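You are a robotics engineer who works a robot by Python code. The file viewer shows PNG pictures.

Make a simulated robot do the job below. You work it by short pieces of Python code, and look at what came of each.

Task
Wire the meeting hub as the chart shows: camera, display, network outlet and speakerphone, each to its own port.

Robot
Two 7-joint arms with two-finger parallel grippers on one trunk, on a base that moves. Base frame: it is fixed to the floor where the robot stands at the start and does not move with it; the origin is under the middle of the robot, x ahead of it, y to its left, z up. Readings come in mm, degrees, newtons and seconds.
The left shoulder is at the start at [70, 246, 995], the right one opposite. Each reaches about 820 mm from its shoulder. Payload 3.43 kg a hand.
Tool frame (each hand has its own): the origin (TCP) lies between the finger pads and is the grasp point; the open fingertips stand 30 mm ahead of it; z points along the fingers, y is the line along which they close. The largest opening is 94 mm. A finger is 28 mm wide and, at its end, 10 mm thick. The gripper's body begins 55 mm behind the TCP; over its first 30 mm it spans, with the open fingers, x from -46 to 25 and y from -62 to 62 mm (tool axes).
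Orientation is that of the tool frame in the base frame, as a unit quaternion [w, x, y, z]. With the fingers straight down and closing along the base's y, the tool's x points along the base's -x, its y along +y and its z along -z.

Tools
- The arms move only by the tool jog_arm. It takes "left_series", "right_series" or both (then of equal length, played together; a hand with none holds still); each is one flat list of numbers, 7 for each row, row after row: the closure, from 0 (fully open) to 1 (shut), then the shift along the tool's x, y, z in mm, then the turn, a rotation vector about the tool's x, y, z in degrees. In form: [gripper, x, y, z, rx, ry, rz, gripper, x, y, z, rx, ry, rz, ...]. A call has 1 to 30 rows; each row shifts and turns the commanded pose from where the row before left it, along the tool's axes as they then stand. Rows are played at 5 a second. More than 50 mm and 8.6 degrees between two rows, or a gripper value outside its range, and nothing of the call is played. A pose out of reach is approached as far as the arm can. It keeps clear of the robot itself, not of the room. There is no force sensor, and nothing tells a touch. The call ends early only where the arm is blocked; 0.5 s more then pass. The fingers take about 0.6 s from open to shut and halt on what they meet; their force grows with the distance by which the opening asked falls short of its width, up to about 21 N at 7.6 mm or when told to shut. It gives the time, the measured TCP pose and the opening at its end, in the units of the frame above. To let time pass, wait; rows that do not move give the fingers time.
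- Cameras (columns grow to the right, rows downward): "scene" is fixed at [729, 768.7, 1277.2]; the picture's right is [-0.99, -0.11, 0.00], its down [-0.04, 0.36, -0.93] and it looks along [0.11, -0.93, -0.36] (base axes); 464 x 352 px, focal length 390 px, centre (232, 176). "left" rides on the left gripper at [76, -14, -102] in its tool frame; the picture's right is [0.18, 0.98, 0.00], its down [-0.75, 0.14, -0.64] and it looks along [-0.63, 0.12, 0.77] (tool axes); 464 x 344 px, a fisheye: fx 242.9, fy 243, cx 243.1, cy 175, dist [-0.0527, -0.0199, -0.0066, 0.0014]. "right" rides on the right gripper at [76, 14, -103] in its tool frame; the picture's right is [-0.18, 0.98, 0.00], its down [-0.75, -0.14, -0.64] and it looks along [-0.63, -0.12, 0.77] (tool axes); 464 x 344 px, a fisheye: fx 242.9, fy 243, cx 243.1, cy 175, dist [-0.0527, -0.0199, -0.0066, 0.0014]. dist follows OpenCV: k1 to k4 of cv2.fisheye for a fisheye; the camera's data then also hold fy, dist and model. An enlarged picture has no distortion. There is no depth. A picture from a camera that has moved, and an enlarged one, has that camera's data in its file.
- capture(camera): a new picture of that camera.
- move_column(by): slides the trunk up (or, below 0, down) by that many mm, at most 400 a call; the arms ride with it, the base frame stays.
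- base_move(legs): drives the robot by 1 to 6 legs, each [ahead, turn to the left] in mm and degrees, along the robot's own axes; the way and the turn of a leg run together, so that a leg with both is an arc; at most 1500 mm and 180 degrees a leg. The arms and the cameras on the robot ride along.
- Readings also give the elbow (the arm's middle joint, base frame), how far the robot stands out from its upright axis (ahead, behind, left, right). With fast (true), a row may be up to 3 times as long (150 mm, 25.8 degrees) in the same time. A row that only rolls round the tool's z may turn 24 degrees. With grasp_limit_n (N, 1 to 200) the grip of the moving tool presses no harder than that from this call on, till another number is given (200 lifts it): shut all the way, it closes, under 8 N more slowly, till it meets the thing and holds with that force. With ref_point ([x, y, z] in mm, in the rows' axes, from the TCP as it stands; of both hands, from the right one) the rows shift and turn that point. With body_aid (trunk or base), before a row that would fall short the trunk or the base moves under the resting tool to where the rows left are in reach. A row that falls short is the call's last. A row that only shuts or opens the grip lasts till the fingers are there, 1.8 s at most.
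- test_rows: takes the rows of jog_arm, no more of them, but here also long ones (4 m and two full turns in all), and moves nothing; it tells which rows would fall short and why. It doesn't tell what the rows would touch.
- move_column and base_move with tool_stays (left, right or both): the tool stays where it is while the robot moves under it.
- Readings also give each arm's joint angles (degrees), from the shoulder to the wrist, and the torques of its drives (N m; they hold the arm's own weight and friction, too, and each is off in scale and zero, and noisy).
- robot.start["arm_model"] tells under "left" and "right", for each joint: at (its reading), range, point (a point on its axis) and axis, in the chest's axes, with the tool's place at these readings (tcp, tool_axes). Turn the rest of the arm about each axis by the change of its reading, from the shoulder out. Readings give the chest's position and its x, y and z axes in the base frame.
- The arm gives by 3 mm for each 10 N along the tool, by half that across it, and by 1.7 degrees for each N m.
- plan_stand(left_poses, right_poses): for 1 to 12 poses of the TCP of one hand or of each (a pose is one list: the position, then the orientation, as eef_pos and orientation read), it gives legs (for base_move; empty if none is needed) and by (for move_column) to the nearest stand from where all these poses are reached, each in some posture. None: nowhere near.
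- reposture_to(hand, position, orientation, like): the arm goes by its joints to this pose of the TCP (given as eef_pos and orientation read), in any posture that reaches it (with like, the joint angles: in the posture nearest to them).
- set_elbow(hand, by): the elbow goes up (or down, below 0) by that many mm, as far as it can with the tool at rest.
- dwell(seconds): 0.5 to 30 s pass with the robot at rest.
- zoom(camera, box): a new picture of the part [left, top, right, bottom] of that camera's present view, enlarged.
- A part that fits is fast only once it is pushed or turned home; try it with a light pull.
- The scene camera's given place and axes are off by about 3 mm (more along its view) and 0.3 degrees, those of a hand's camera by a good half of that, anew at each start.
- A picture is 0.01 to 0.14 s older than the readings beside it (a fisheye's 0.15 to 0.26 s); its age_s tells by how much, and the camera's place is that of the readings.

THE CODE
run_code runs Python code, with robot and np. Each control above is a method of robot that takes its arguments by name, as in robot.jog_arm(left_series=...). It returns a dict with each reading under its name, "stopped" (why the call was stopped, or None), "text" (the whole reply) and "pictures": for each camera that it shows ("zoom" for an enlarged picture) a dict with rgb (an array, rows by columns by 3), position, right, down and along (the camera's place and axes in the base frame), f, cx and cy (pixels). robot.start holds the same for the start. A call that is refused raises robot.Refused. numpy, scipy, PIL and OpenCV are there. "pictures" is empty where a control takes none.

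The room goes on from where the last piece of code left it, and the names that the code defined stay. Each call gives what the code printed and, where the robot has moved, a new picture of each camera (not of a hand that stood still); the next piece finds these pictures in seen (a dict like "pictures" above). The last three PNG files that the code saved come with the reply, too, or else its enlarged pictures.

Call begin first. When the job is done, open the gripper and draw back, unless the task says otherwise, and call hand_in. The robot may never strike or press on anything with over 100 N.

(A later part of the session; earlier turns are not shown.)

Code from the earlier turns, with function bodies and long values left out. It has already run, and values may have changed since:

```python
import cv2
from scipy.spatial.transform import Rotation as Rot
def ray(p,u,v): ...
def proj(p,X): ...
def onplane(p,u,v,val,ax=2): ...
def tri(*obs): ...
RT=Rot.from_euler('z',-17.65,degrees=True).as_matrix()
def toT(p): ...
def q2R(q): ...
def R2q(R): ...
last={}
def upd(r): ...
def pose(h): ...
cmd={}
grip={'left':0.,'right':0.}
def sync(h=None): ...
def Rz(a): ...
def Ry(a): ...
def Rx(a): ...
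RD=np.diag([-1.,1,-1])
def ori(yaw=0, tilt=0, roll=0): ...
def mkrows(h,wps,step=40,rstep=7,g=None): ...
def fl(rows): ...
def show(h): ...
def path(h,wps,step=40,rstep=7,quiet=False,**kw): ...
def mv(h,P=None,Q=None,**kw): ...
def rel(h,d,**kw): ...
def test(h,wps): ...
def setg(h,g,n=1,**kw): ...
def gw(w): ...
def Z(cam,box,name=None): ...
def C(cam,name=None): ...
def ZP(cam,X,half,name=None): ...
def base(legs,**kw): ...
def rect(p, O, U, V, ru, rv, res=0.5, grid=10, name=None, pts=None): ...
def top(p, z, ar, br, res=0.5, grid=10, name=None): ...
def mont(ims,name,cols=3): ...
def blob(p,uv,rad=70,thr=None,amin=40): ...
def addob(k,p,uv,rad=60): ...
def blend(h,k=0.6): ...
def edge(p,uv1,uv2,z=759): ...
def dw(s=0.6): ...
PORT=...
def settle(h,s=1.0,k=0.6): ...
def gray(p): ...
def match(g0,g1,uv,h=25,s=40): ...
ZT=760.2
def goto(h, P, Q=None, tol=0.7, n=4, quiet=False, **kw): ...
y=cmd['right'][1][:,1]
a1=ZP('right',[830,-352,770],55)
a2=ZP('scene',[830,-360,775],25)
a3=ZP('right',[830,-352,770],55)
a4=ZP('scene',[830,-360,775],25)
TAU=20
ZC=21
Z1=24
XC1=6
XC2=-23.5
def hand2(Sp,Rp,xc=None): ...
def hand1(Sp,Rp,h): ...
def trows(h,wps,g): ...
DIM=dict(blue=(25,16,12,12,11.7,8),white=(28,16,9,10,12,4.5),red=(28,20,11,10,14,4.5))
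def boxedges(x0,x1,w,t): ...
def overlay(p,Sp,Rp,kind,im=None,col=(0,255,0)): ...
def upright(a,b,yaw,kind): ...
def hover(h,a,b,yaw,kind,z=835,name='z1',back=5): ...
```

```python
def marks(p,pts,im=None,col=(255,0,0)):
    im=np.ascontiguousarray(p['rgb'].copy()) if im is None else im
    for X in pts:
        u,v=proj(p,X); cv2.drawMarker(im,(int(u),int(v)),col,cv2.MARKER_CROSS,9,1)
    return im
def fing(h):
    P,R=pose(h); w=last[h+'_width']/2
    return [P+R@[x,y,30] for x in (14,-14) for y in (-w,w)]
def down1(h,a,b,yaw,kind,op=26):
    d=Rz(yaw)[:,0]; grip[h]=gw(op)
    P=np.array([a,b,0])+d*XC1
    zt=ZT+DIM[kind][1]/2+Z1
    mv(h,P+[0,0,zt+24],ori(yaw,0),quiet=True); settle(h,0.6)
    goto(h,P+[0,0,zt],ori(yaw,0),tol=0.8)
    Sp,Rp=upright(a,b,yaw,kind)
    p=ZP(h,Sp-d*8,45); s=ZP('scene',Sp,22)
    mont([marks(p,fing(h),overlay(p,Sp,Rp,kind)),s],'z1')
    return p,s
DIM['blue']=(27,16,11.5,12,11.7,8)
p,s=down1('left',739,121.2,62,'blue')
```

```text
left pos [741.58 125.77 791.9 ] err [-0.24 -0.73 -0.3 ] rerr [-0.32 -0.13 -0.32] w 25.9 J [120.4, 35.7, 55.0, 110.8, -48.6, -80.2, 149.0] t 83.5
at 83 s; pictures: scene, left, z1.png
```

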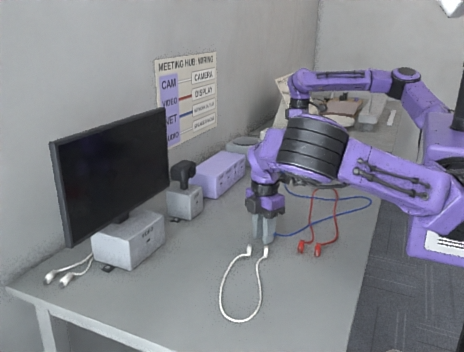

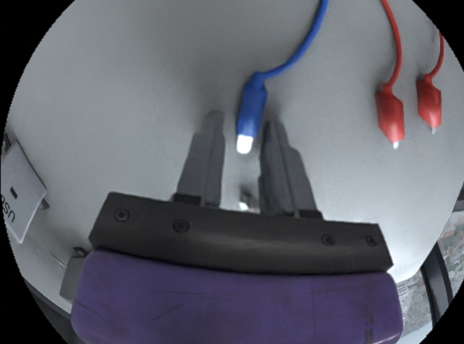

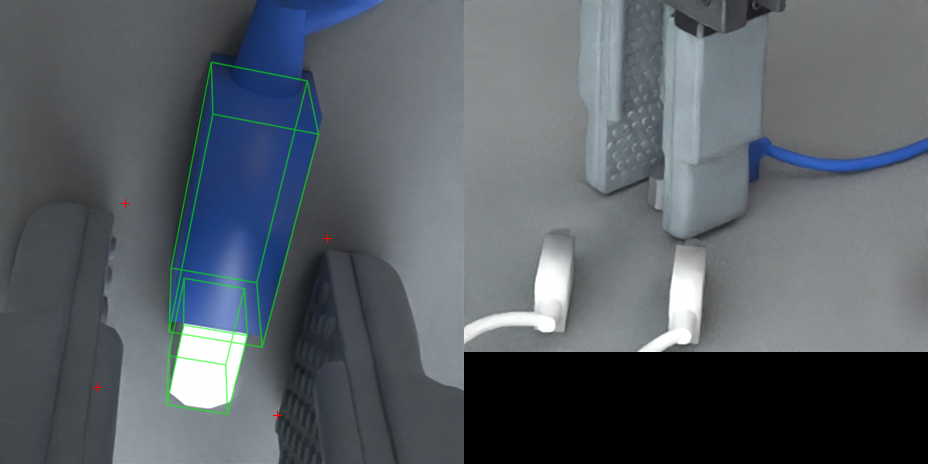

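```python
d=Rz(62)[:,0]
goto('left',np.array([741.8,126.5,792.2])-d*1.8,tol=0.8)
setg('left',1.0,2); dw(0.6)
p0=Z('left',[200,70,290,160])
HS=np.array([760,0,900.]); HR=Rx(45)
P1,R1=hand1(HS,HR,'left')
path('left',[([741,126,860],None),([750,60,905],ori(0,0)),(P1,R1)])
goto('left',P1,R1,tol=1.0)
p1=Z('left',[200,70,290,160])
P2,R2=hand2(HS,HR)
grip['right']=gw(36)
path('right',[([760,-200,960],ori(0,10,20)),(P2-R2[:,2]*60,R2)]); settle('right')
p2=ZP('right',HS-HR[:,0]*10,45)
mont([p0,p1,overlay(p2,HS,HR,'blue')],'z1')
```

```text
left pos [740.19 124.17 791.6 ] err [-0.76 -0.74 -0.6 ] rerr [-0.32 -0.13 -0.32] w 25.9 J [120.5, 35.5, 54.9, 111.0, -48.7, -79.9, 149.2] t 86.1
left width 11.1
left pos [766.55  16.6  916.8 ] err [ 0.55 -0.37 -0.17] rerr [ 0.08 -0.36 -0.31] w 11.1 J [96.8, 45.1, 92.3, 105.7, -41.4, -66.4, 73.4] t 91.8
left pos [766.71  16.76 916.8 ] err [ 0.71 -0.21 -0.17] rerr [-0.17 -0.33 -0.34] w 11.1 J [96.8, 45.1, 92.2, 105.7, -41.4, -66.4, 73.5] t 92.7
right pos [704.87 -53.71 951.7 ] err [-3.93  0.11 -2.12] rerr [ 0.04 -0.18 -0.48] w 36.5 J [137.2, 56.6, 58.4, 133.2, -62.7, -38.4, 89.8] t 95.1
at 96 s; pictures: scene, right, left, z1.png
```

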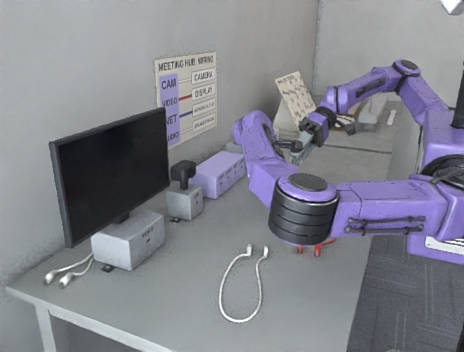

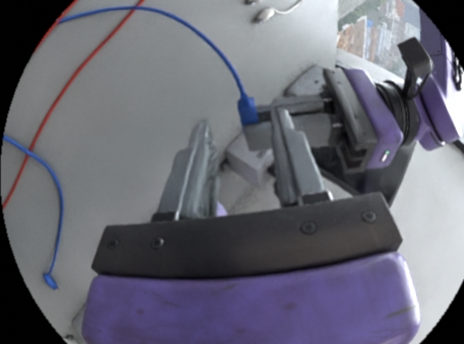

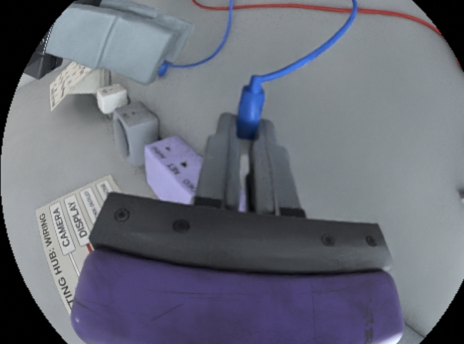

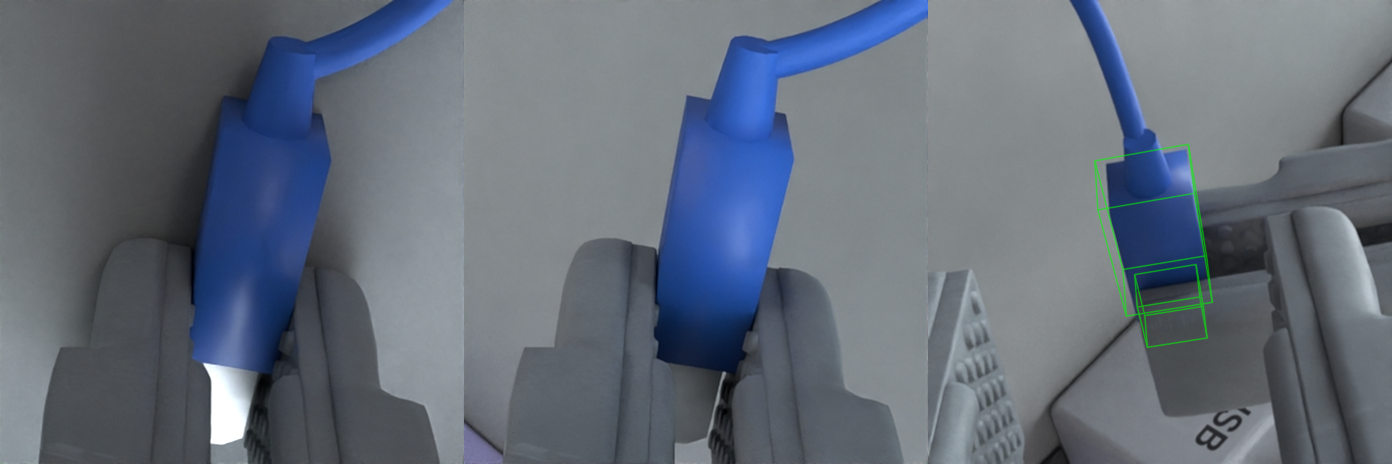

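```python
print('elbows',RT.T@np.array(last['left_elbow']),RT.T@np.array(last['right_elbow']))
goto('right',P2-R2[:,2]*25,R2,tol=1.0)
goto('right',P2-R2[:,2]*8,R2,tol=1.0)
p1=ZP('left',HS-HR[:,0]*12,50); p2=ZP('right',HS-HR[:,0]*12,50)
mont([overlay(p1,HS,HR,'blue'),marks(p2,fing('right'),overlay(p2,HS,HR,'blue'))],'z1')
```

```text
elbows [ 576.79  428.98 1016.  ] [ 487.66 -475.94 1114.6 ]
right pos [720.36 -30.84 930.2 ] err [-0.41 -0.27 -0.37] rerr [ 0.05  0.03 -0.3 ] w 36.5 J [134.6, 49.6, 56.8, 130.2, -69.0, -32.2, 92.9] t 98.8
right pos [726.17 -20.07 919.  ] err [-0.41 -0.8  -0.27] rerr [ 0.05  0.03 -0.3 ] w 36.5 J [133.6, 46.0, 55.9, 128.6, -72.5, -29.3, 95.2] t 100.3
at 100 s; pictures: scene, right, z1.png
```

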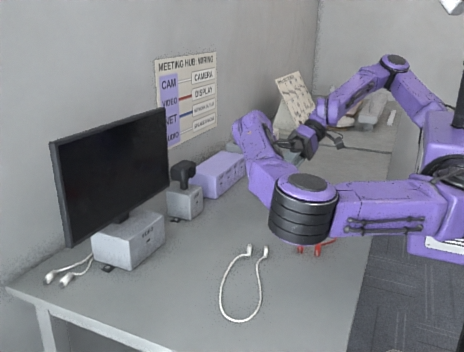

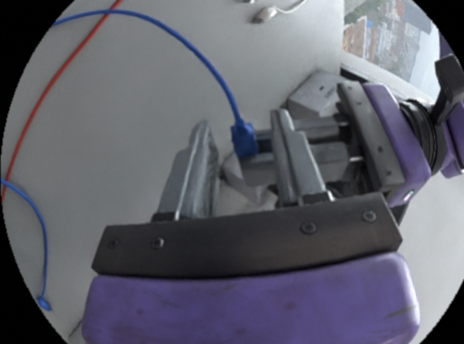

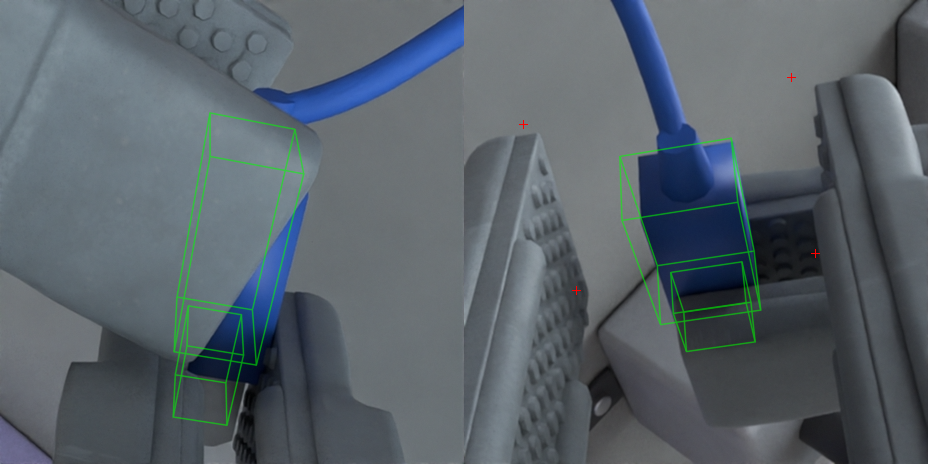

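```python
DIM['blue']=(27,14,11.5,12,11.7,8)
HS2=HS-HR[:,1]*1.3
P2,R2=hand2(HS2,HR)
goto('right',P2,R2,tol=0.8)
setg('right',1.0,2); dw(0.7)
BOX={'right':[195,95,295,195],'left':[195,95,295,195]}
p1=Z('right',BOX['right'])
Pl,Rl=pose('left'); Pr,Rr=pose('right')
Rp_=Rl@RD.T@Rx(90)
print('plug in right tool',Rr.T@(Pl+Rl@[0,0,Z1]-Rp_@[XC1,0,0]-Pr),Rot.from_matrix((Rr@ori(0,TAU).T).T@Rp_).as_rotvec(degrees=True))
setg('left',gw(30),2); dw(0.5)
p2=Z('right',BOX['right'])
rel('left',-cmd['left'][1][:,2]*45+np.array([8,0,0])); dw(0.7)
p3=Z('right',BOX['right'])
p4=ZP('left',HS-HR[:,0]*10,45)
mont([p1,p2,overlay(p3,HS2,HR,'blue'),overlay(p4,HS2,HR,'blue')],'z1',2)
```

```text
right pos [729.2  -13.44 913.4 ] err [-0.12  1.44  0.37] rerr [-0.18 -0.05 -0.  ] w 36.5 J [132.4, 44.8, 55.8, 128.0, -74.6, -27.9, 96.4] t 107.0
right width 13.0
plug in right tool [-24.13   0.42  29.96] [-0.14 -0.01 -0.  ]
left width 30.0
left pos [775.8   47.88 948.3 ] err [ 1.8  -0.91 -0.49] rerr [-0.05 -0.17  0.1 ] w 30.0 J [99.2, 48.3, 93.2, 103.8, -35.1, -72.2, 71.3] t 110.7
at 111 s; pictures: scene, right, left, z1.png
```

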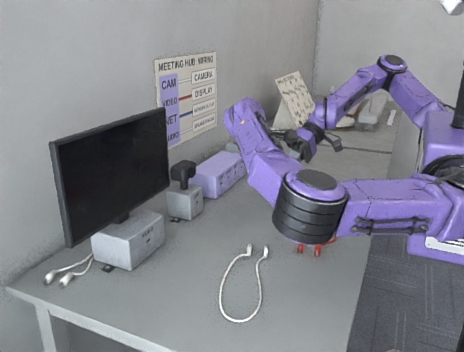

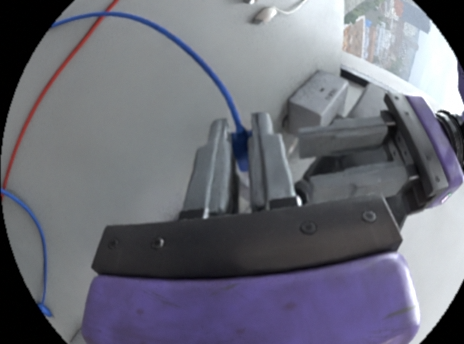

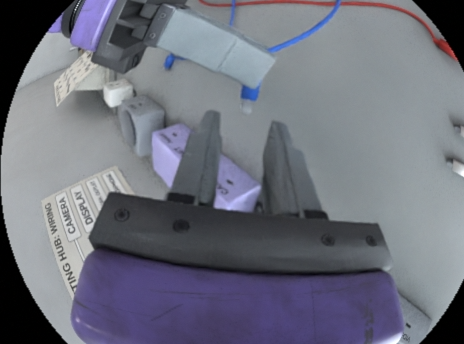

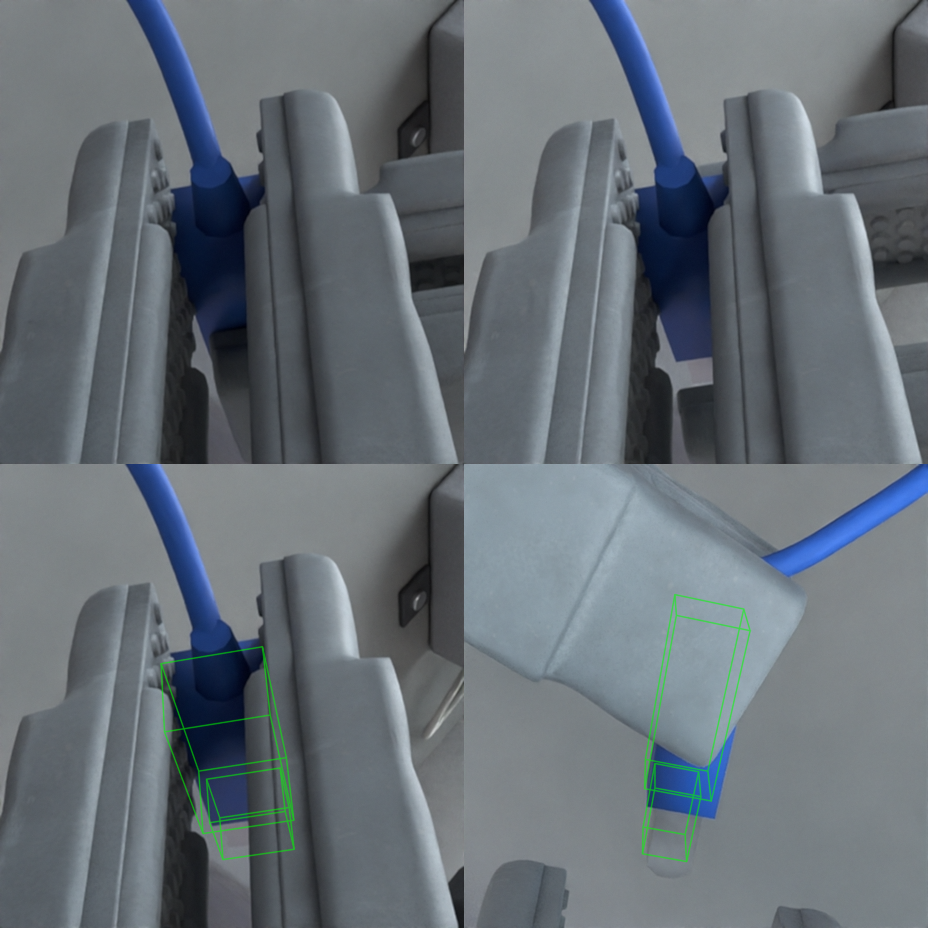

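```python
def intool(p,h):
    P,R=pose(h); q=dict(p); q['position']=R.T@(p['position']-P)
    for k in ('right','down','along'): q[k]=R.T@p[k]
    return q
for h,p in (('right',p3),('left',p4)):
    q=intool(p,h); print(h,q['position'],q['right']*100,q['down']*100,q['along']*100,q['f'],q['cx'],q['cy'])
pl=Z('left',[185,85,305,165]); pr=Z('right',[195,95,295,155])
mont([cv2.resize(pl['rgb'],None,fx=2,fy=2,interpolation=cv2.INTER_CUBIC),cv2.resize(pr['rgb'],None,fx=2,fy=2,interpolation=cv2.INTER_CUBIC)],'z1',2)
print(pl['rgb'].shape,pr['rgb'].shape)
print([proj(pl,X)*2 for X in fing('left')[:2]],[proj(pr,X)*2 for X in fing('right')[:2]])
```

```text
right [  76.57   13.35 -101.8 ] [-18.35  98.31  -0.2 ] [-75.5  -14.22 -64.  ] [-62.96 -11.59  76.83] 1060.0 222.8 372.9
left [  77.25  -15.49 -102.  ] [18.59 98.26 -0.13] [-75.43  14.19 -64.1 ] [-62.96  12.01  76.76] 982.0 192.7 665.2
(464, 464, 3) (464, 464, 3)
[array([307.68, 396.88]), array([663.16, 458.92])] [array([322.45, 414.04]), array([512.69, 380.91])]
at 111 s; pictures: z1.png
```

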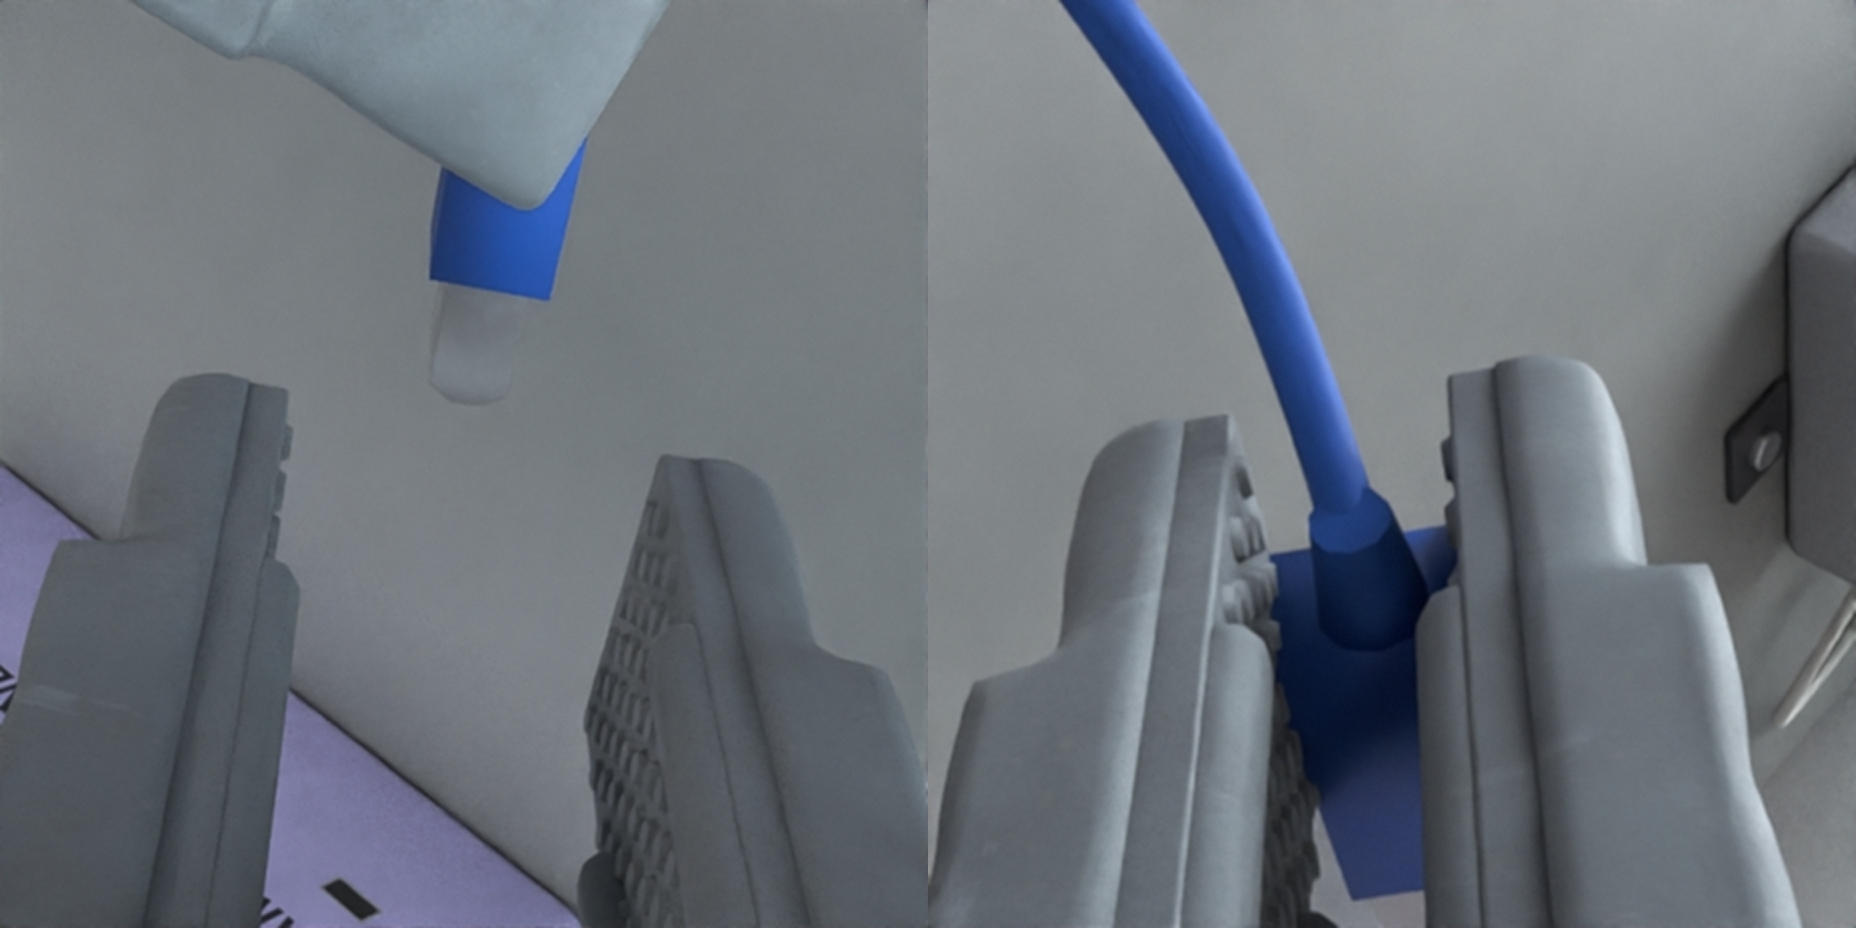

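```python
def mkm(pos,r_,al):
    al=np.array(al,float);al/=np.linalg.norm(al); r_=np.array(r_,float); r_-=al*(al@r_); r_/=np.linalg.norm(r_)
    return dict(position=np.array(pos,float),right=r_,down=np.cross(al,r_),along=al)
MT={'left':mkm([76.3,-14.3,-102.3],[0.185,0.983,0],[-0.6305,0.119,0.767]),'right':mkm([76,14,-102.6],[-0.183,0.983,0],[-0.631,-0.117,0.767])}
def tcam(p,h):
    q=dict(p); q.update(MT[h]); return q
def wcam(p,h,ps=None):
    P,R=ps or pose(h); q=dict(p); m=MT[h]
    q['position']=P+R@m['position']
    for k in ('right','down','along'): q[k]=R@m[k]
    return q
for h,p,uvs in (('left',pl,[(288,389),(663,454)]),('right',pr,[(303,415),(521,374)]),('right',p2,None)):
    if uvs is None: continue
    q=tcam(p,h)
    print(h,[onplane(q,u/2,v/2,30,2) for u,v in uvs],last[h+'_width'])
# earlier views with wider openings
print('left w26',[onplane(tcam(p,'left'),u,v,30,2) for p,(u,v) in ((globals()['s'] and pl,(144,194.5)),)])
```

```text
left [array([ 13.12, -15.64,  30.  ]), array([13.16, 15.98, 30.  ])] 30.0
right [array([12.89, -7.54, 30.  ]), array([13.13,  7.5 , 30.  ])] 13.0
left w26 [array([ 13.12, -15.64,  30.  ])]
at 111 s; pictures: none, as the robot has not moved
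```

```python
def incam(p,hcam,hto):
    q=wcam(p,hcam); return intool(q,hto)
RP0=ori(0,TAU)   # tool axes in plug frame
def pf(Xt): return RP0@(np.array(Xt)-[0,0,ZC])   # tool point -> plug-aligned axes about the pad point
ql=incam(pl,'left','right'); qr=tcam(pr,'right')
for n,uv,y in (('sh top',(430,278),7),('sh bot',(550,299),7),('low edge',(585,138),7),('tip',(470,402),4.5)):
    print(n,pf(onplane(ql,uv[0]/2,uv[1]/2,y,1)))
print('right cam: sh top far',pf(onplane(qr,212,449.5,-7,1)))
def onT(q,uv,T):
    o,d=ray(q,*uv); o=pf(o); d=RP0@d; return o+d*(T-o[2])/d[2]
for T in (4.75,5.75,6.75): print(T,onT(qr,(212,449.5),T),onT(qr,(171.5,277.5),T-11.5))
```

```text
sh top [27.08  7.    4.78]
sh bot [26.96  7.   -7.05]
low edge [11.56  7.   -6.82]
tip [40.1   4.5  -1.73]
right cam: sh top far [28.27 -7.    3.92]
4.75 [26.91 -6.8   4.75] [-1.32 -6.68 -6.75]
5.75 [25.26 -6.55  5.75] [-2.48 -6.46 -5.75]
6.75 [23.61 -6.31  6.75] [-3.64 -6.25 -4.75]
at 111 s; pictures: none, as the robot has not moved
```

```python
G={'right':np.array([27,0,-1.1])}; GP={'right':0.0}
def holdpose(h,Sp,Rp=np.eye(3)):
    R=Rp@Ry(-GP[h])@RP0
    return np.array(Sp,float)-R@(RP0.T@G[h]+[0,0,ZC]),R
def plugpose(h):
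    P,R=pose(h); return P+R@(RP0.T@G[h]+[0,0,ZC]),R@RP0.T@Ry(GP[h])
PARKL=([620,300,1130],ori(-10,0))
path('left',[([740,160,1020],ori(0,0,-15)),PARKL])
def ZW(h,X,half):
    return wcam(ZP(h,X,half),h)
def portview(h,k,Sp,rad=60):
    mv(h,*holdpose(h,Sp),quiet=True); settle(h)
    p=ZW(h,PORT[k],30); c=blob(p,proj(p,PORT[k]),90,amin=300)
    return p,c
path('right',[holdpose('right',[850,-130,880],Rx(10))])
o1=portview('right','NET',[915,-189+42,815]); o2=portview('right','NET',[915,-189-45,815])
print(o1[1],o2[1])
mont([marks(o[0],[PORT['NET']]) for o in (o1,o2)],'z1')
if o1[1] is not None and o2[1] is not None: print(tri((o1[0],*o1[1]),(o2[0],*o2[1])))
```

```text
left pos [ 619.73  301.6  1128.9 ] err [-0.27  1.6  -1.1 ] rerr [0.14 0.08 0.01] w 30.0 J [167.0, 62.9, 58.9, 106.6, 28.7, -165.0, 110.9] t 114.3
right pos [ 812.66 -133.59  900.2 ] err [-3.16  0.03 -0.32] rerr [-0.03  0.01  0.3 ] w 13.0 J [135.1, 39.2, 51.4, 109.6, -54.8, -64.9, 79.4] t 116.1
None [227.8  245.05]
at 120 s; pictures: scene, right, left, z1.png
```

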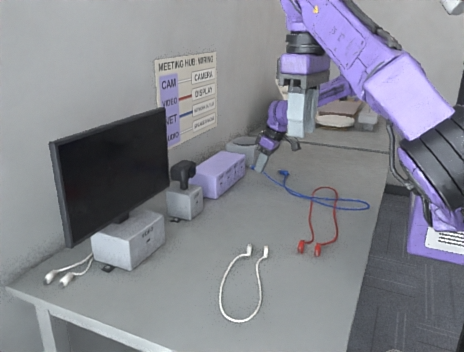

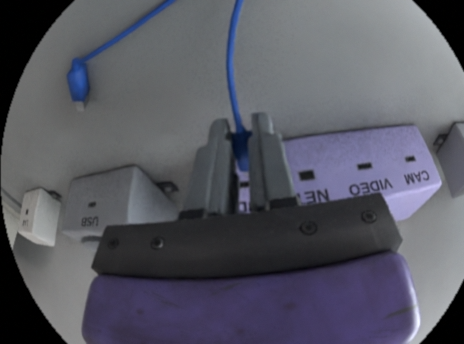

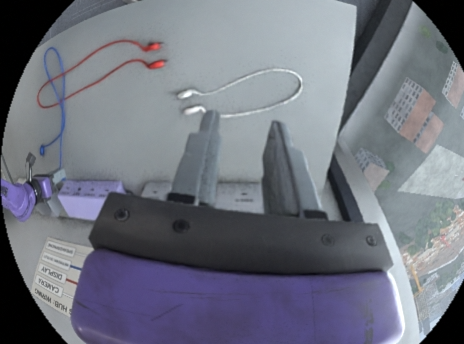

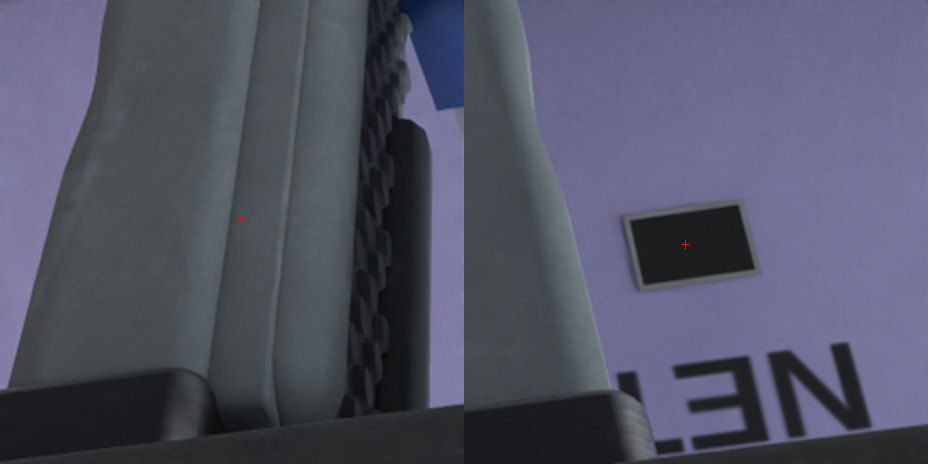

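```python
o3=portview('right','NET',[915,-189+75,815]); o4=portview('right','NET',[925,-189-48,835])
obs=[(o[0],*o[1]) for o in (o2,o3,o4) if o[1] is not None]
X,res=tri(*obs); print(X,res,[onplane(*o,X[0],0) for o in obs])
PORT['NET']=X
for uv in [(167,219),(279,207),(290,270),(179,286)]: print(onplane(o2[0],*uv,X[0],0))
goto('right',*holdpose('right',X-[24,0,0]),tol=0.6)
Sp,Rp=plugpose('right')
s=ZP('scene',X-[10,0,0],20); p=ZW('right',X,30)
mont([marks(s,[X],overlay(s,Sp,Rp,'blue')),s,marks(p,[X])],'z1')
```

```text
[ 958.1  -189.44  805.5 ] [0.48 0.08 0.44] [array([ 958.1 , -188.96,  805.33]), array([ 958.1 , -189.45,  805.57]), array([ 958.1 , -189.88,  805.6 ])]
[ 958.1  -195.33  800.59]
[ 958.1  -182.04  801.13]
[ 958.1 -182.6  809.8]
[ 958.1  -195.6   809.89]
right pos [ 899.93 -187.88  828.5 ] err [0.02 1.55 2.17] rerr [0.4  0.01 0.04] w 13.0 J [122.8, 31.2, 46.8, 90.2, -59.7, -63.7, 67.9] t 131.5
at 132 s; pictures: scene, right, z1.png
```

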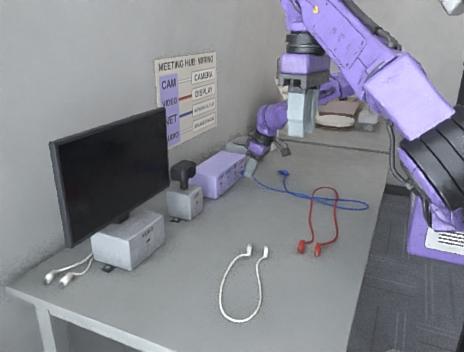

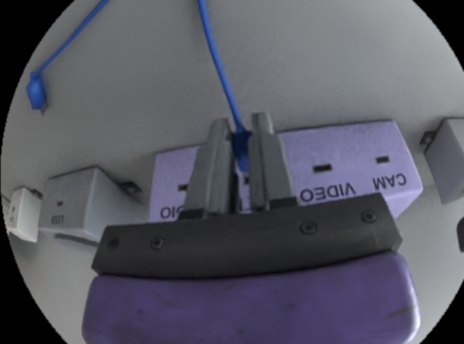

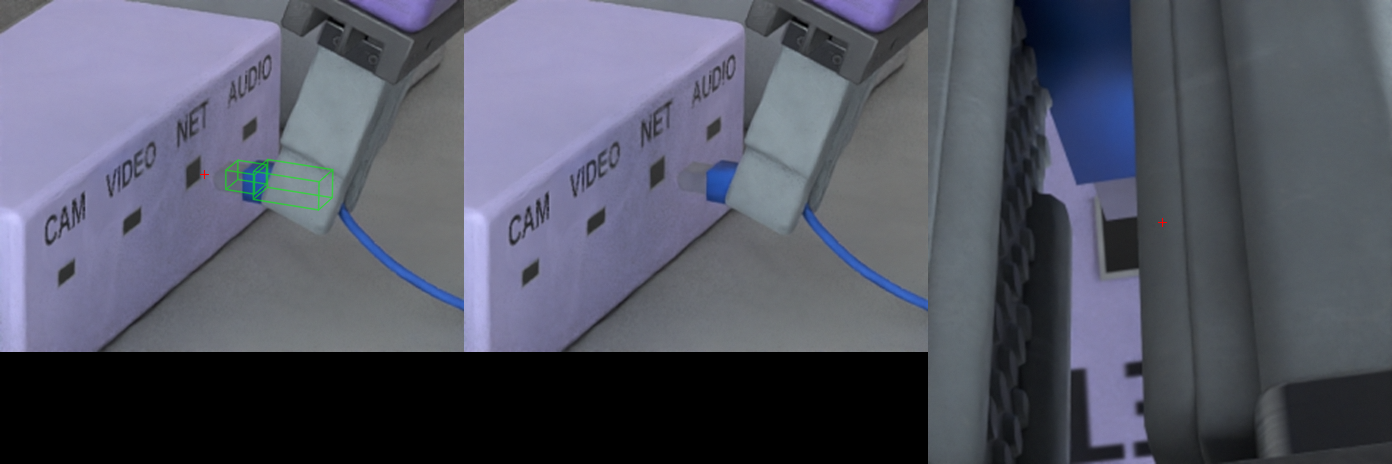

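```python
tgt=holdpose('right',PORT['NET']-[24,0,0])[0]
def log(h,tag=''):
    print(tag,'cmd',cmd[h][0]-tgt,'meas',pose(h)[0]-tgt,'rot',Rot.from_matrix(pose(h)[1]@cmd[h][1].T).as_rotvec(degrees=True),last['t'],last['chest position'][2])
log('right')
for i in range(2): dw(1.0); log('right','dwell')
for d in ([0,-0.8,-1],[0,-0.7,-1],[0,0,0],[1,0,0],[1,0,0],[1,0,0]):
    rel('right',d,quiet=True); log('right',str(d)); dw(1.0); log('right','   dw')
```

```text
cmd [0. 0. 0.] meas [0.02 1.55 2.17] rot [-0.37  0.01 -0.17] 131.5 994.2
dwell cmd [0. 0. 0.] meas [0.08 1.68 1.97] rot [-0.37  0.01 -0.17] 132.5 994.2
dwell cmd [0. 0. 0.] meas [0.11 1.58 2.07] rot [-0.37  0.01 -0.17] 133.5 994.2
[0, -0.8, -1] cmd [ 0.  -0.8 -1. ] meas [0.89 0.78 0.47] rot [-0.35  0.01 -0.28] 134.1 994.2
   dw cmd [ 0.  -0.8 -1. ] meas [0.86 0.88 0.47] rot [-0.35 -0.1  -0.17] 135.1 994.2
[0, -0.7, -1] cmd [ 0.  -1.5 -2. ] meas [-0.36 -0.56  0.47] rot [-0.35 -0.1  -0.17] 135.6 994.2
   dw cmd [ 0.  -1.5 -2. ] meas [-0.46 -0.59  0.47] rot [-0.35 -0.1  -0.17] 136.6 994.2
[0, 0, 0] cmd [ 0.  -1.5 -2. ] meas [-0.46 -0.59  0.47] rot [-0.35 -0.1  -0.17] 136.8 994.2
   dw cmd [ 0.  -1.5 -2. ] meas [-0.46 -0.59  0.47] rot [-0.35 -0.1  -0.17] 137.8 994.2
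[1, 0, 0] cmd [ 1.  -1.5 -2. ] meas [ 0.22 -1.74 -0.73] rot [-0.22 -0.08 -0.26] 138.5 994.2
   dw cmd [ 1.  -1.5 -2. ] meas [ 0.29 -1.62 -0.73] rot [-0.24 -0.09 -0.15] 139.5 994.2
[1, 0, 0] cmd [ 2.  -1.5 -2. ] meas [ 1.12 -1.25 -0.23] rot [-0.33 -0.1  -0.28] 139.9 994.2
   dw cmd [ 2.  -1.5 -2. ] meas [ 1.21 -1.22 -0.13] rot [-0.24 -0.09 -0.15] 140.9 994.2
[1, 0, 0] cmd [ 3.  -1.5 -2. ] meas [ 2.74 -0.73  0.17] rot [-0.33 -0.1  -0.28] 141.3 994.2
   dw cmd [ 3.  -1.5 -2. ] meas [ 2.8  -0.61  0.27] rot [-0.25  0.03 -0.15] 142.3 994.2
at 142 s; pictures: scene
```

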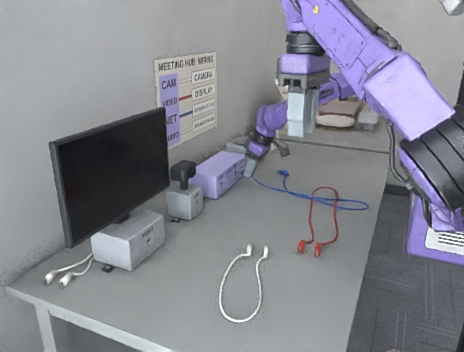

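```python
rel('right',[6.5,0.5,0],step=2,quiet=True); dw(1.0); log('right')
def insview(h,k,kind,name='z1'):
    X=np.array(PORT[k]); Sp,Rp=plugpose(h)
    print('shoulder-port',Sp-X,'rot',Rot.from_matrix(Rp).as_rotvec(degrees=True),'tq',last[h+'_joint torques'])
    s=ZP('scene',X-[8,0,0],12); p=ZW(h,X,25)
    w,t={'blue':(13.2,9),'white':(13.2,5.7),'red':(15.2,5.7)}[kind]
    mont([s,marks(p,[X+[0,y,z] for y in(-w/2,w/2) for z in (-t/2,t/2)])],name)
    return s,p
s,p=insview('right','NET','blue')
```

```text
cmd [ 9.5 -1.  -2. ] meas [ 9.46 -1.42 -0.93] rot [-0.33 -0.1  -0.28] 144.4 995.5
shoulder-port [-14.5   -1.71  -0.87] rot [-0.33 -0.1  -0.28] tq [13.36, -1.11, 6.67, -3.97, -0.21, 0.04, 0.09]
at 144 s; pictures: scene, right, z1.png
```

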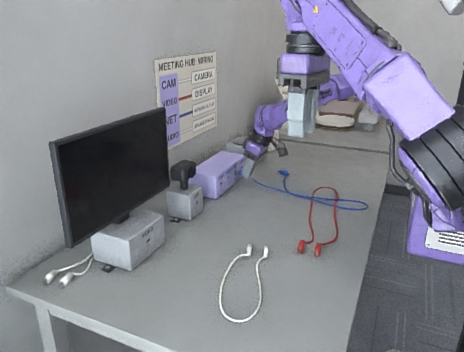

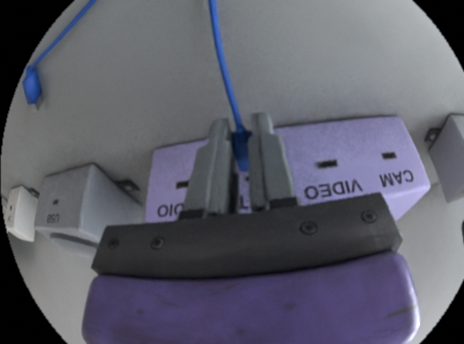

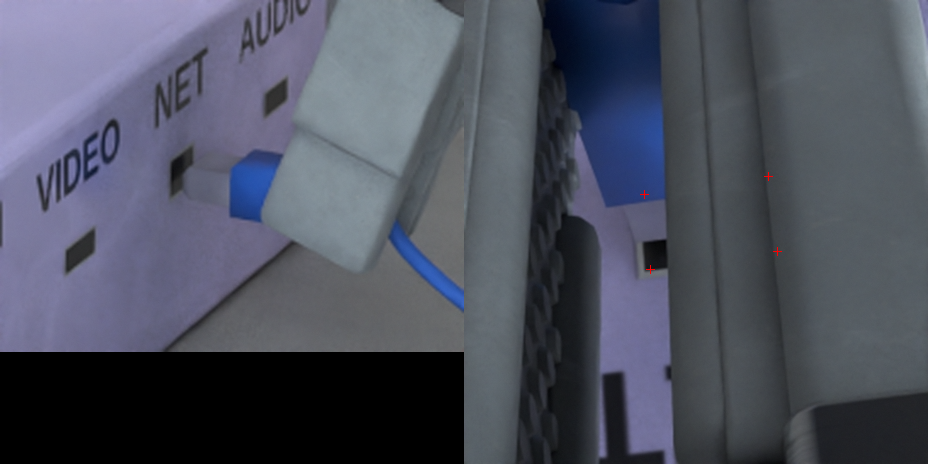

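```python
def push(h,k,d,n,stoplag=None):
    for i in range(n):
        rel(h,d,quiet=True); dw(0.5)
        Sp,Rp=plugpose(h); lag=cmd[h][0]-pose(h)[0]
        print('sh-port',Sp-PORT[k],'lag',lag,'rot',Rot.from_matrix(Rp).as_rotvec(degrees=True),'tq',last[h+'_joint torques'])
        if stoplag and lag[0]>stoplag: break
push('right','NET',[0,1.0,0.6],1)
push('right','NET',[2,0,0],8,2.2)
s,p=insview('right','NET','blue')
```

```text
sh-port [-14.94  -1.05  -0.53] lag [ 0.44  0.82 -0.87] rot [-0.37  0.01 -0.17] tq [13.17, -1.46, 6.66, -3.88, -0.21, 0.08, 0.08]
sh-port [-12.86   0.23  -0.62] lag [ 0.36 -0.58 -0.77] rot [-0.46 -0.01 -0.3 ] tq [13.69, -1.46, 6.73, -3.88, -0.19, 0.08, 0.09]
sh-port [-10.59  -0.41   0.23] lag [ 0.13  0.18 -1.57] rot [-0.35 -0.1  -0.17] tq [13.43, -1.8, 6.55, -3.92, -0.17, 0.15, 0.05]
sh-port [-10.09  -1.13   0.13] lag [ 1.51  0.82 -1.67] rot [-0.38  0.23 -0.29] tq [14.39, -2.3, 7.51, -4.66, -0.46, 0.42, 0.03]
sh-port [-7.98  0.48 -0.27] lag [ 1.4  -0.79 -1.27] rot [-0.38  0.23 -0.29] tq [14.36, -1.94, 7.35, -5.13, -0.62, 0.55, 0.04]
sh-port [-5.8  -0.04 -0.1 ] lag [ 1.25 -0.32 -1.37] rot [-0.34  0.13 -0.4 ] tq [14.44, -2.05, 7.41, -4.63, -0.49, 0.51, 0.04]
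sh-port [-4.87  1.25 -1.21] lag [ 2.25 -1.79 -0.37] rot [-0.58  0.32 -0.56] tq [15.3, -2.79, 8.4, -5.32, -0.67, 0.82, 0.0]
shoulder-port [-4.87  1.25 -1.21] rot [-0.58  0.32 -0.56] tq [15.3, -2.79, 8.4, -5.32, -0.67, 0.82, 0.0]
at 152 s; pictures: scene, right, z1.png
```

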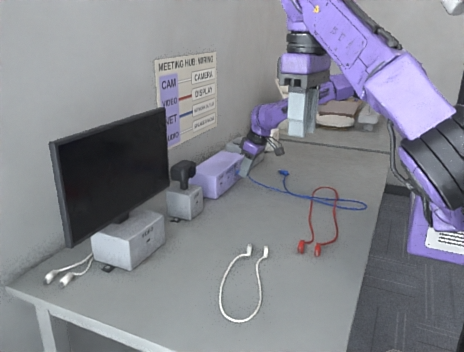

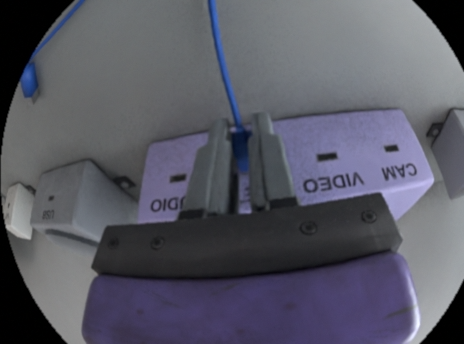

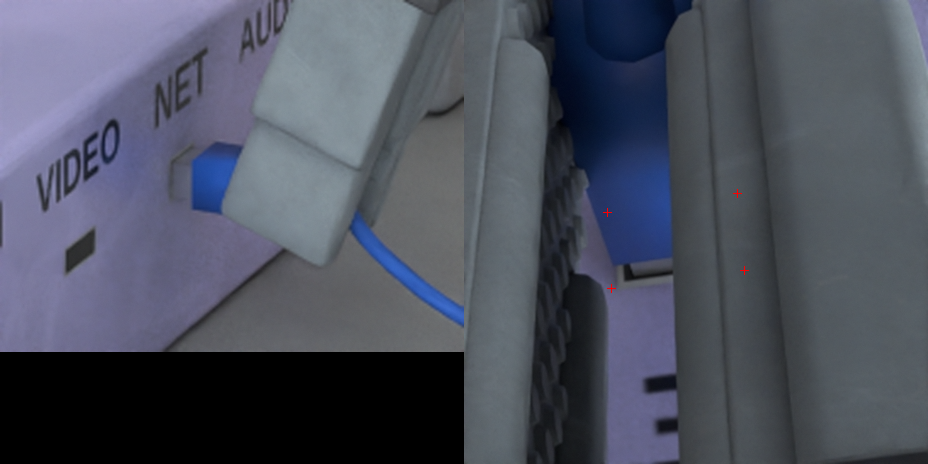

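```python
push('right','NET',[1.5,0,0],5,6)
s,p=insview('right','NET','blue')
```

```text
sh-port [-3.58 -0.32  0.47] lag [ 2.45 -0.   -2.07] rot [-0.4   0.35 -0.29] tq [15.24, -1.56, 7.85, -6.63, -1.1, 0.79, 0.02]
sh-port [-4.28 -0.15 -0.31] lag [ 4.61 -0.11 -1.37] rot [-0.44  0.47 -0.17] tq [15.65, -1.2, 7.6, -7.26, -1.37, 0.87, 0.06]
sh-port [-0.67  1.05 -0.12] lag [ 2.49 -1.26 -1.57] rot [-0.33  0.49 -0.15] tq [15.48, -2.05, 8.24, -6.99, -1.02, 0.79, 0.01]
sh-port [-0.26  1.08 -0.12] lag [ 3.58 -1.29 -1.57] rot [-0.33  0.49 -0.15] tq [15.89, -2.13, 8.34, -6.79, -1.16, 0.99, 0.02]
sh-port [0.74 0.71 0.11] lag [ 4.04 -0.99 -1.87] rot [-0.32  0.61 -0.26] tq [15.9, -2.51, 8.27, -6.89, -1.13, 1.03, 0.04]
shoulder-port [0.74 0.71 0.11] rot [-0.32  0.61 -0.26] tq [15.9, -2.51, 8.27, -6.89, -1.13, 1.03, 0.04]
at 156 s; pictures: scene, right, z1.png
```

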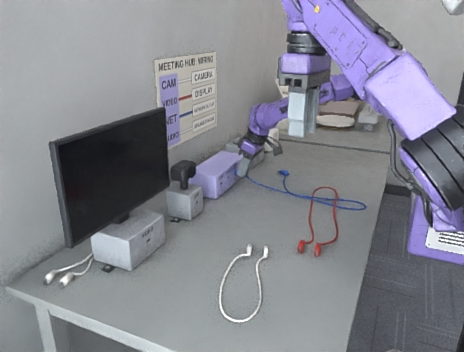

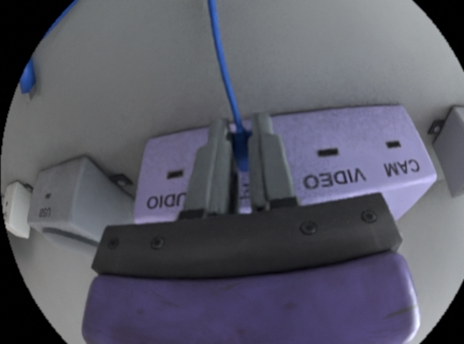

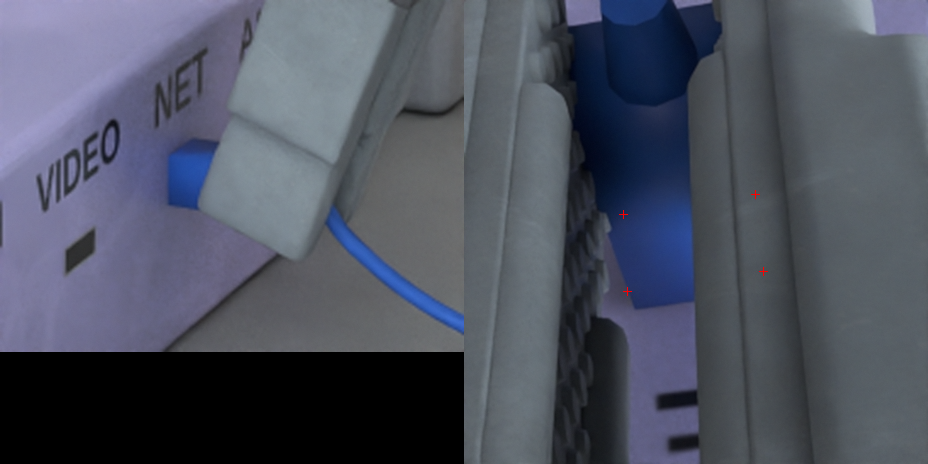

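```python
push('right','NET',[1.5,0,0],3,8.5)
s1=ZP('scene',PORT['NET']-[8,0,0],12)
lag=cmd['right'][0][0]-pose('right')[0][0]
print('pull'); push('right','NET',[-lag,0,0],1); push('right','NET',[-1.2,0,0],2)
s2=ZP('scene',PORT['NET']-[8,0,0],12)
mont([s1,s2],'z1')
```

```text
sh-port [0.94 0.72 0.12] lag [ 5.35 -1.05 -1.87] rot [-0.44  0.59 -0.28] tq [15.75, -2.21, 8.31, -7.06, -1.28, 1.31, 0.01]
sh-port [1.   0.81 0.21] lag [ 6.66 -1.11 -2.17] rot [-0.38  0.94 -0.27] tq [17.29, -2.11, 9.21, -8.99, -1.93, 1.77, 0.01]
sh-port [ 0.25 -0.16  0.71] lag [ 8.9  -0.14 -2.67] rot [-0.38  0.94 -0.27] tq [17.07, -1.85, 8.89, -9.39, -2.1, 1.86, 0.06]
pull
sh-port [ 1.02  0.19 -1.32] lag [-0.42 -0.48 -0.07] rot [-0.48 -0.01 -0.19] tq [14.1, -3.28, 7.92, -3.25, 0.24, 0.37, 0.02]
sh-port [ 1.03  0.11 -1.35] lag [-1.59 -0.58  0.03] rot [-0.4  -0.13 -0.54] tq [14.04, -4.18, 7.82, -2.31, 0.53, 0.3, 0.02]
sh-port [ 0.97  0.09 -1.35] lag [-2.66 -0.33  0.13] rot [-0.05 -0.31 -0.36] tq [13.12, -3.56, 7.56, -1.16, 0.96, 0.02, 0.01]
at 163 s; pictures: scene, z1.png
```

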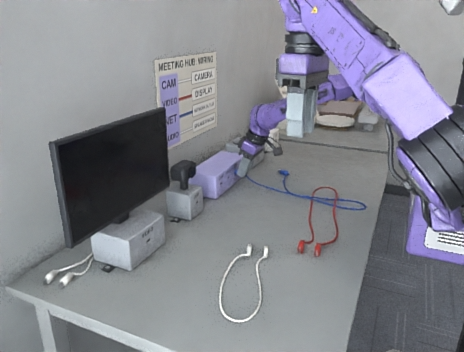

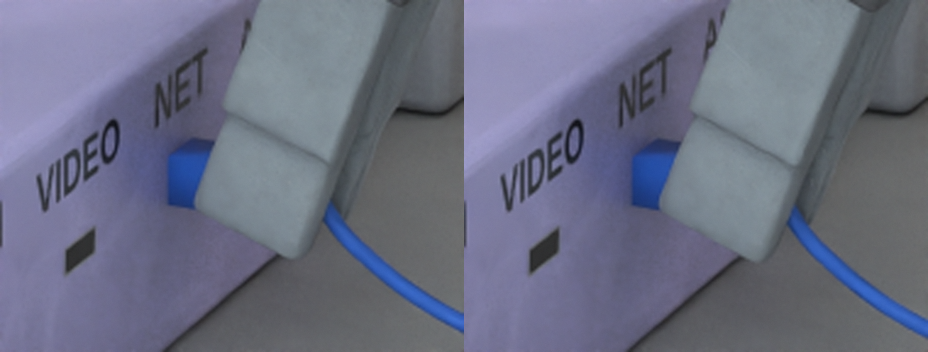

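```python
def release(h):
    lag=cmd[h][0][0]-pose(h)[0][0]
    rel(h,[-lag+0.7,0,0],quiet=True); setg(h,gw(30),2)
    R=cmd[h][1]; path(h,[(cmd[h][0]-R[:,2]*25,None),(cmd[h][0]-R[:,2]*25+[-30,0,45],None)],step=15); settle(h)
release('right')
s=ZP('scene',PORT['NET']-[20,0,0],20)
mv('right',[790,-340,900],ori(0,0)); settle('right')
p=wcam(C('right'),'right')
mont([s,top(p,ZT+14,(740,900),(-440,-280),0.33,10)],'z1')
```

```text
right width 29.9
right pos [ 888.28 -188.55  894.6 ] err [1.36 0.89 1.18] rerr [ 0.05 -0.05  0.1 ] w 29.9 J [129.5, 33.3, 49.1, 91.9, -52.7, -71.6, 68.0] t 165.5
right pos [ 791.3  -337.57  901.2 ] err [1.3  2.43 1.2 ] rerr [-0.18 -0.44  0.07] w 29.9 J [140.7, 56.2, 41.1, 98.5, -34.5, -99.6, 59.8] t 168.0
at 169 s; pictures: scene, right, z1.png
```

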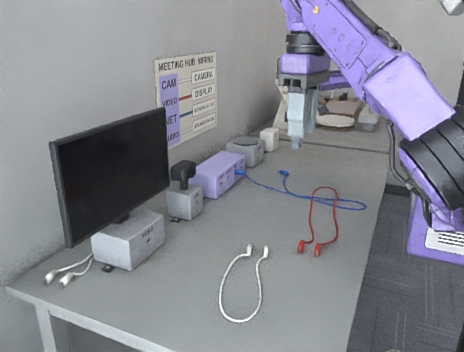

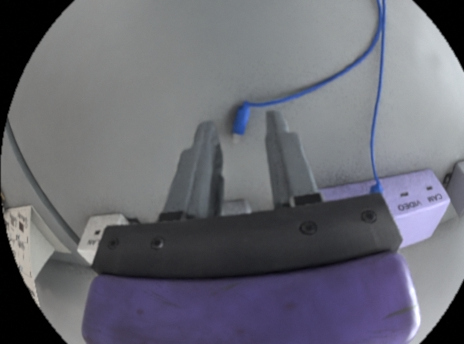

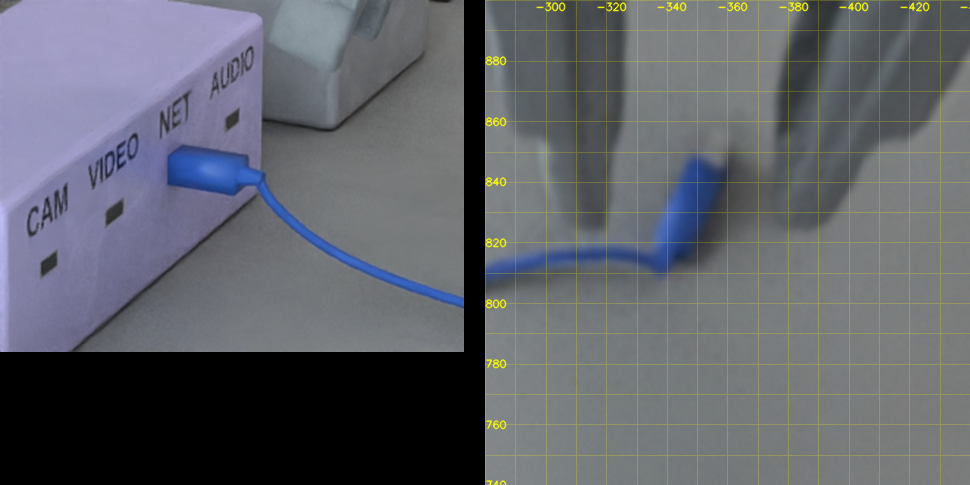

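```python
def column(by):
    r=upd(robot.move_column(by=by)); sync(); print('chest',RT.T@np.array(last['chest position'])); return r
def heading():
    ax=np.array(last['chest axes']); return np.degrees(np.arctan2(ax[0][1],ax[0][0]))+17.65
mv('right',[700,-300,960],ori(0,0))
column(110)
print(heading())
base([[-250,0],[0,-45],[345,0],[0,45]])
dw(0.8); sync(); print(heading()); show('left'); show('right')
```

```text
right pos [ 697.04 -301.55  958.  ] err [-2.96 -1.55 -2.  ] rerr [ 0.08 -0.24  0.07] w 29.9 J [156.4, 65.4, 42.3, 117.3, -25.1, -114.2, 79.7] t 170.1
chest [ 286.65   -2.5  1103.6 ]
-0.04206605227577498
base [ 280.68 -256.16 1103.5 ] [188.1, -330.7, -16.4]
0.8042293898164203
left pos [ 611.12   53.93 1237.2 ] err [0. 0. 0.] rerr [0. 0. 0.] w 30.0 J [167.9, 62.5, 57.8, 106.4, 27.9, -163.9, 109.5] t 181.2
right pos [ 698.07 -549.51 1067.8 ] err [0. 0. 0.] rerr [0. 0. 0.] w 29.9 J [156.1, 65.1, 42.8, 116.8, -24.3, -115.0, 79.9] t 181.2
at 181 s; pictures: scene, right, left
```

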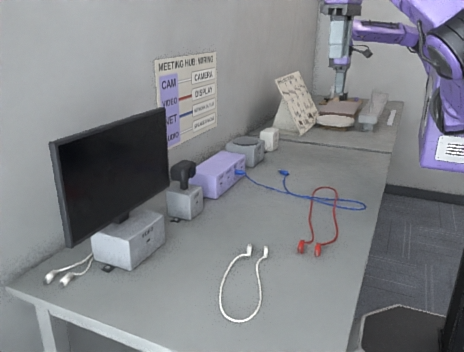

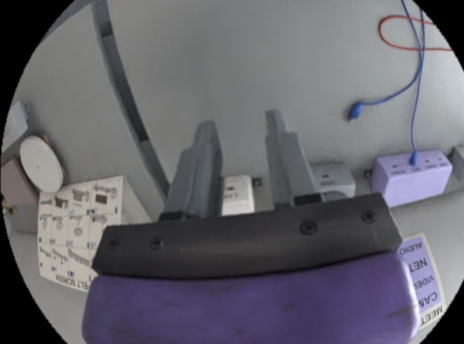

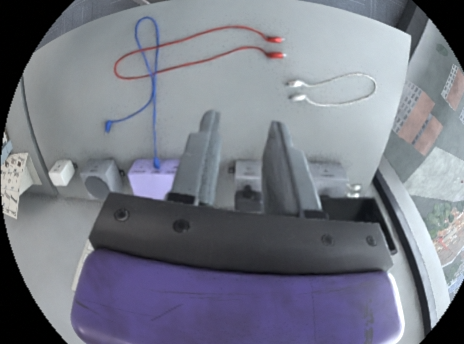

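```python
column(-110); dw(0.6); sync()
mv('right',[680,-600,1000],ori(0,0))
test('left',[([760,-200,950],ori(-15,0)),([850,-356,835],ori(-24,0)),([852,-356,791],ori(-24,0))])
test('right',[([800,-623,900],ori(0,20)),holdpose('right',[965,-623,805])])
```

```text
chest [ 281.43 -256.55  994.3 ]
right pos [ 681.21 -596.43  998.8 ] err [ 1.21  3.57 -1.2 ] rerr [-0.02 -0.11 -0.16] w 29.9 J [157.3, 73.9, 49.8, 114.0, -14.0, -135.7, 89.0] t 184.7
every row is in reach
every row is in reach
at 185 s; pictures: scene, right, left
```

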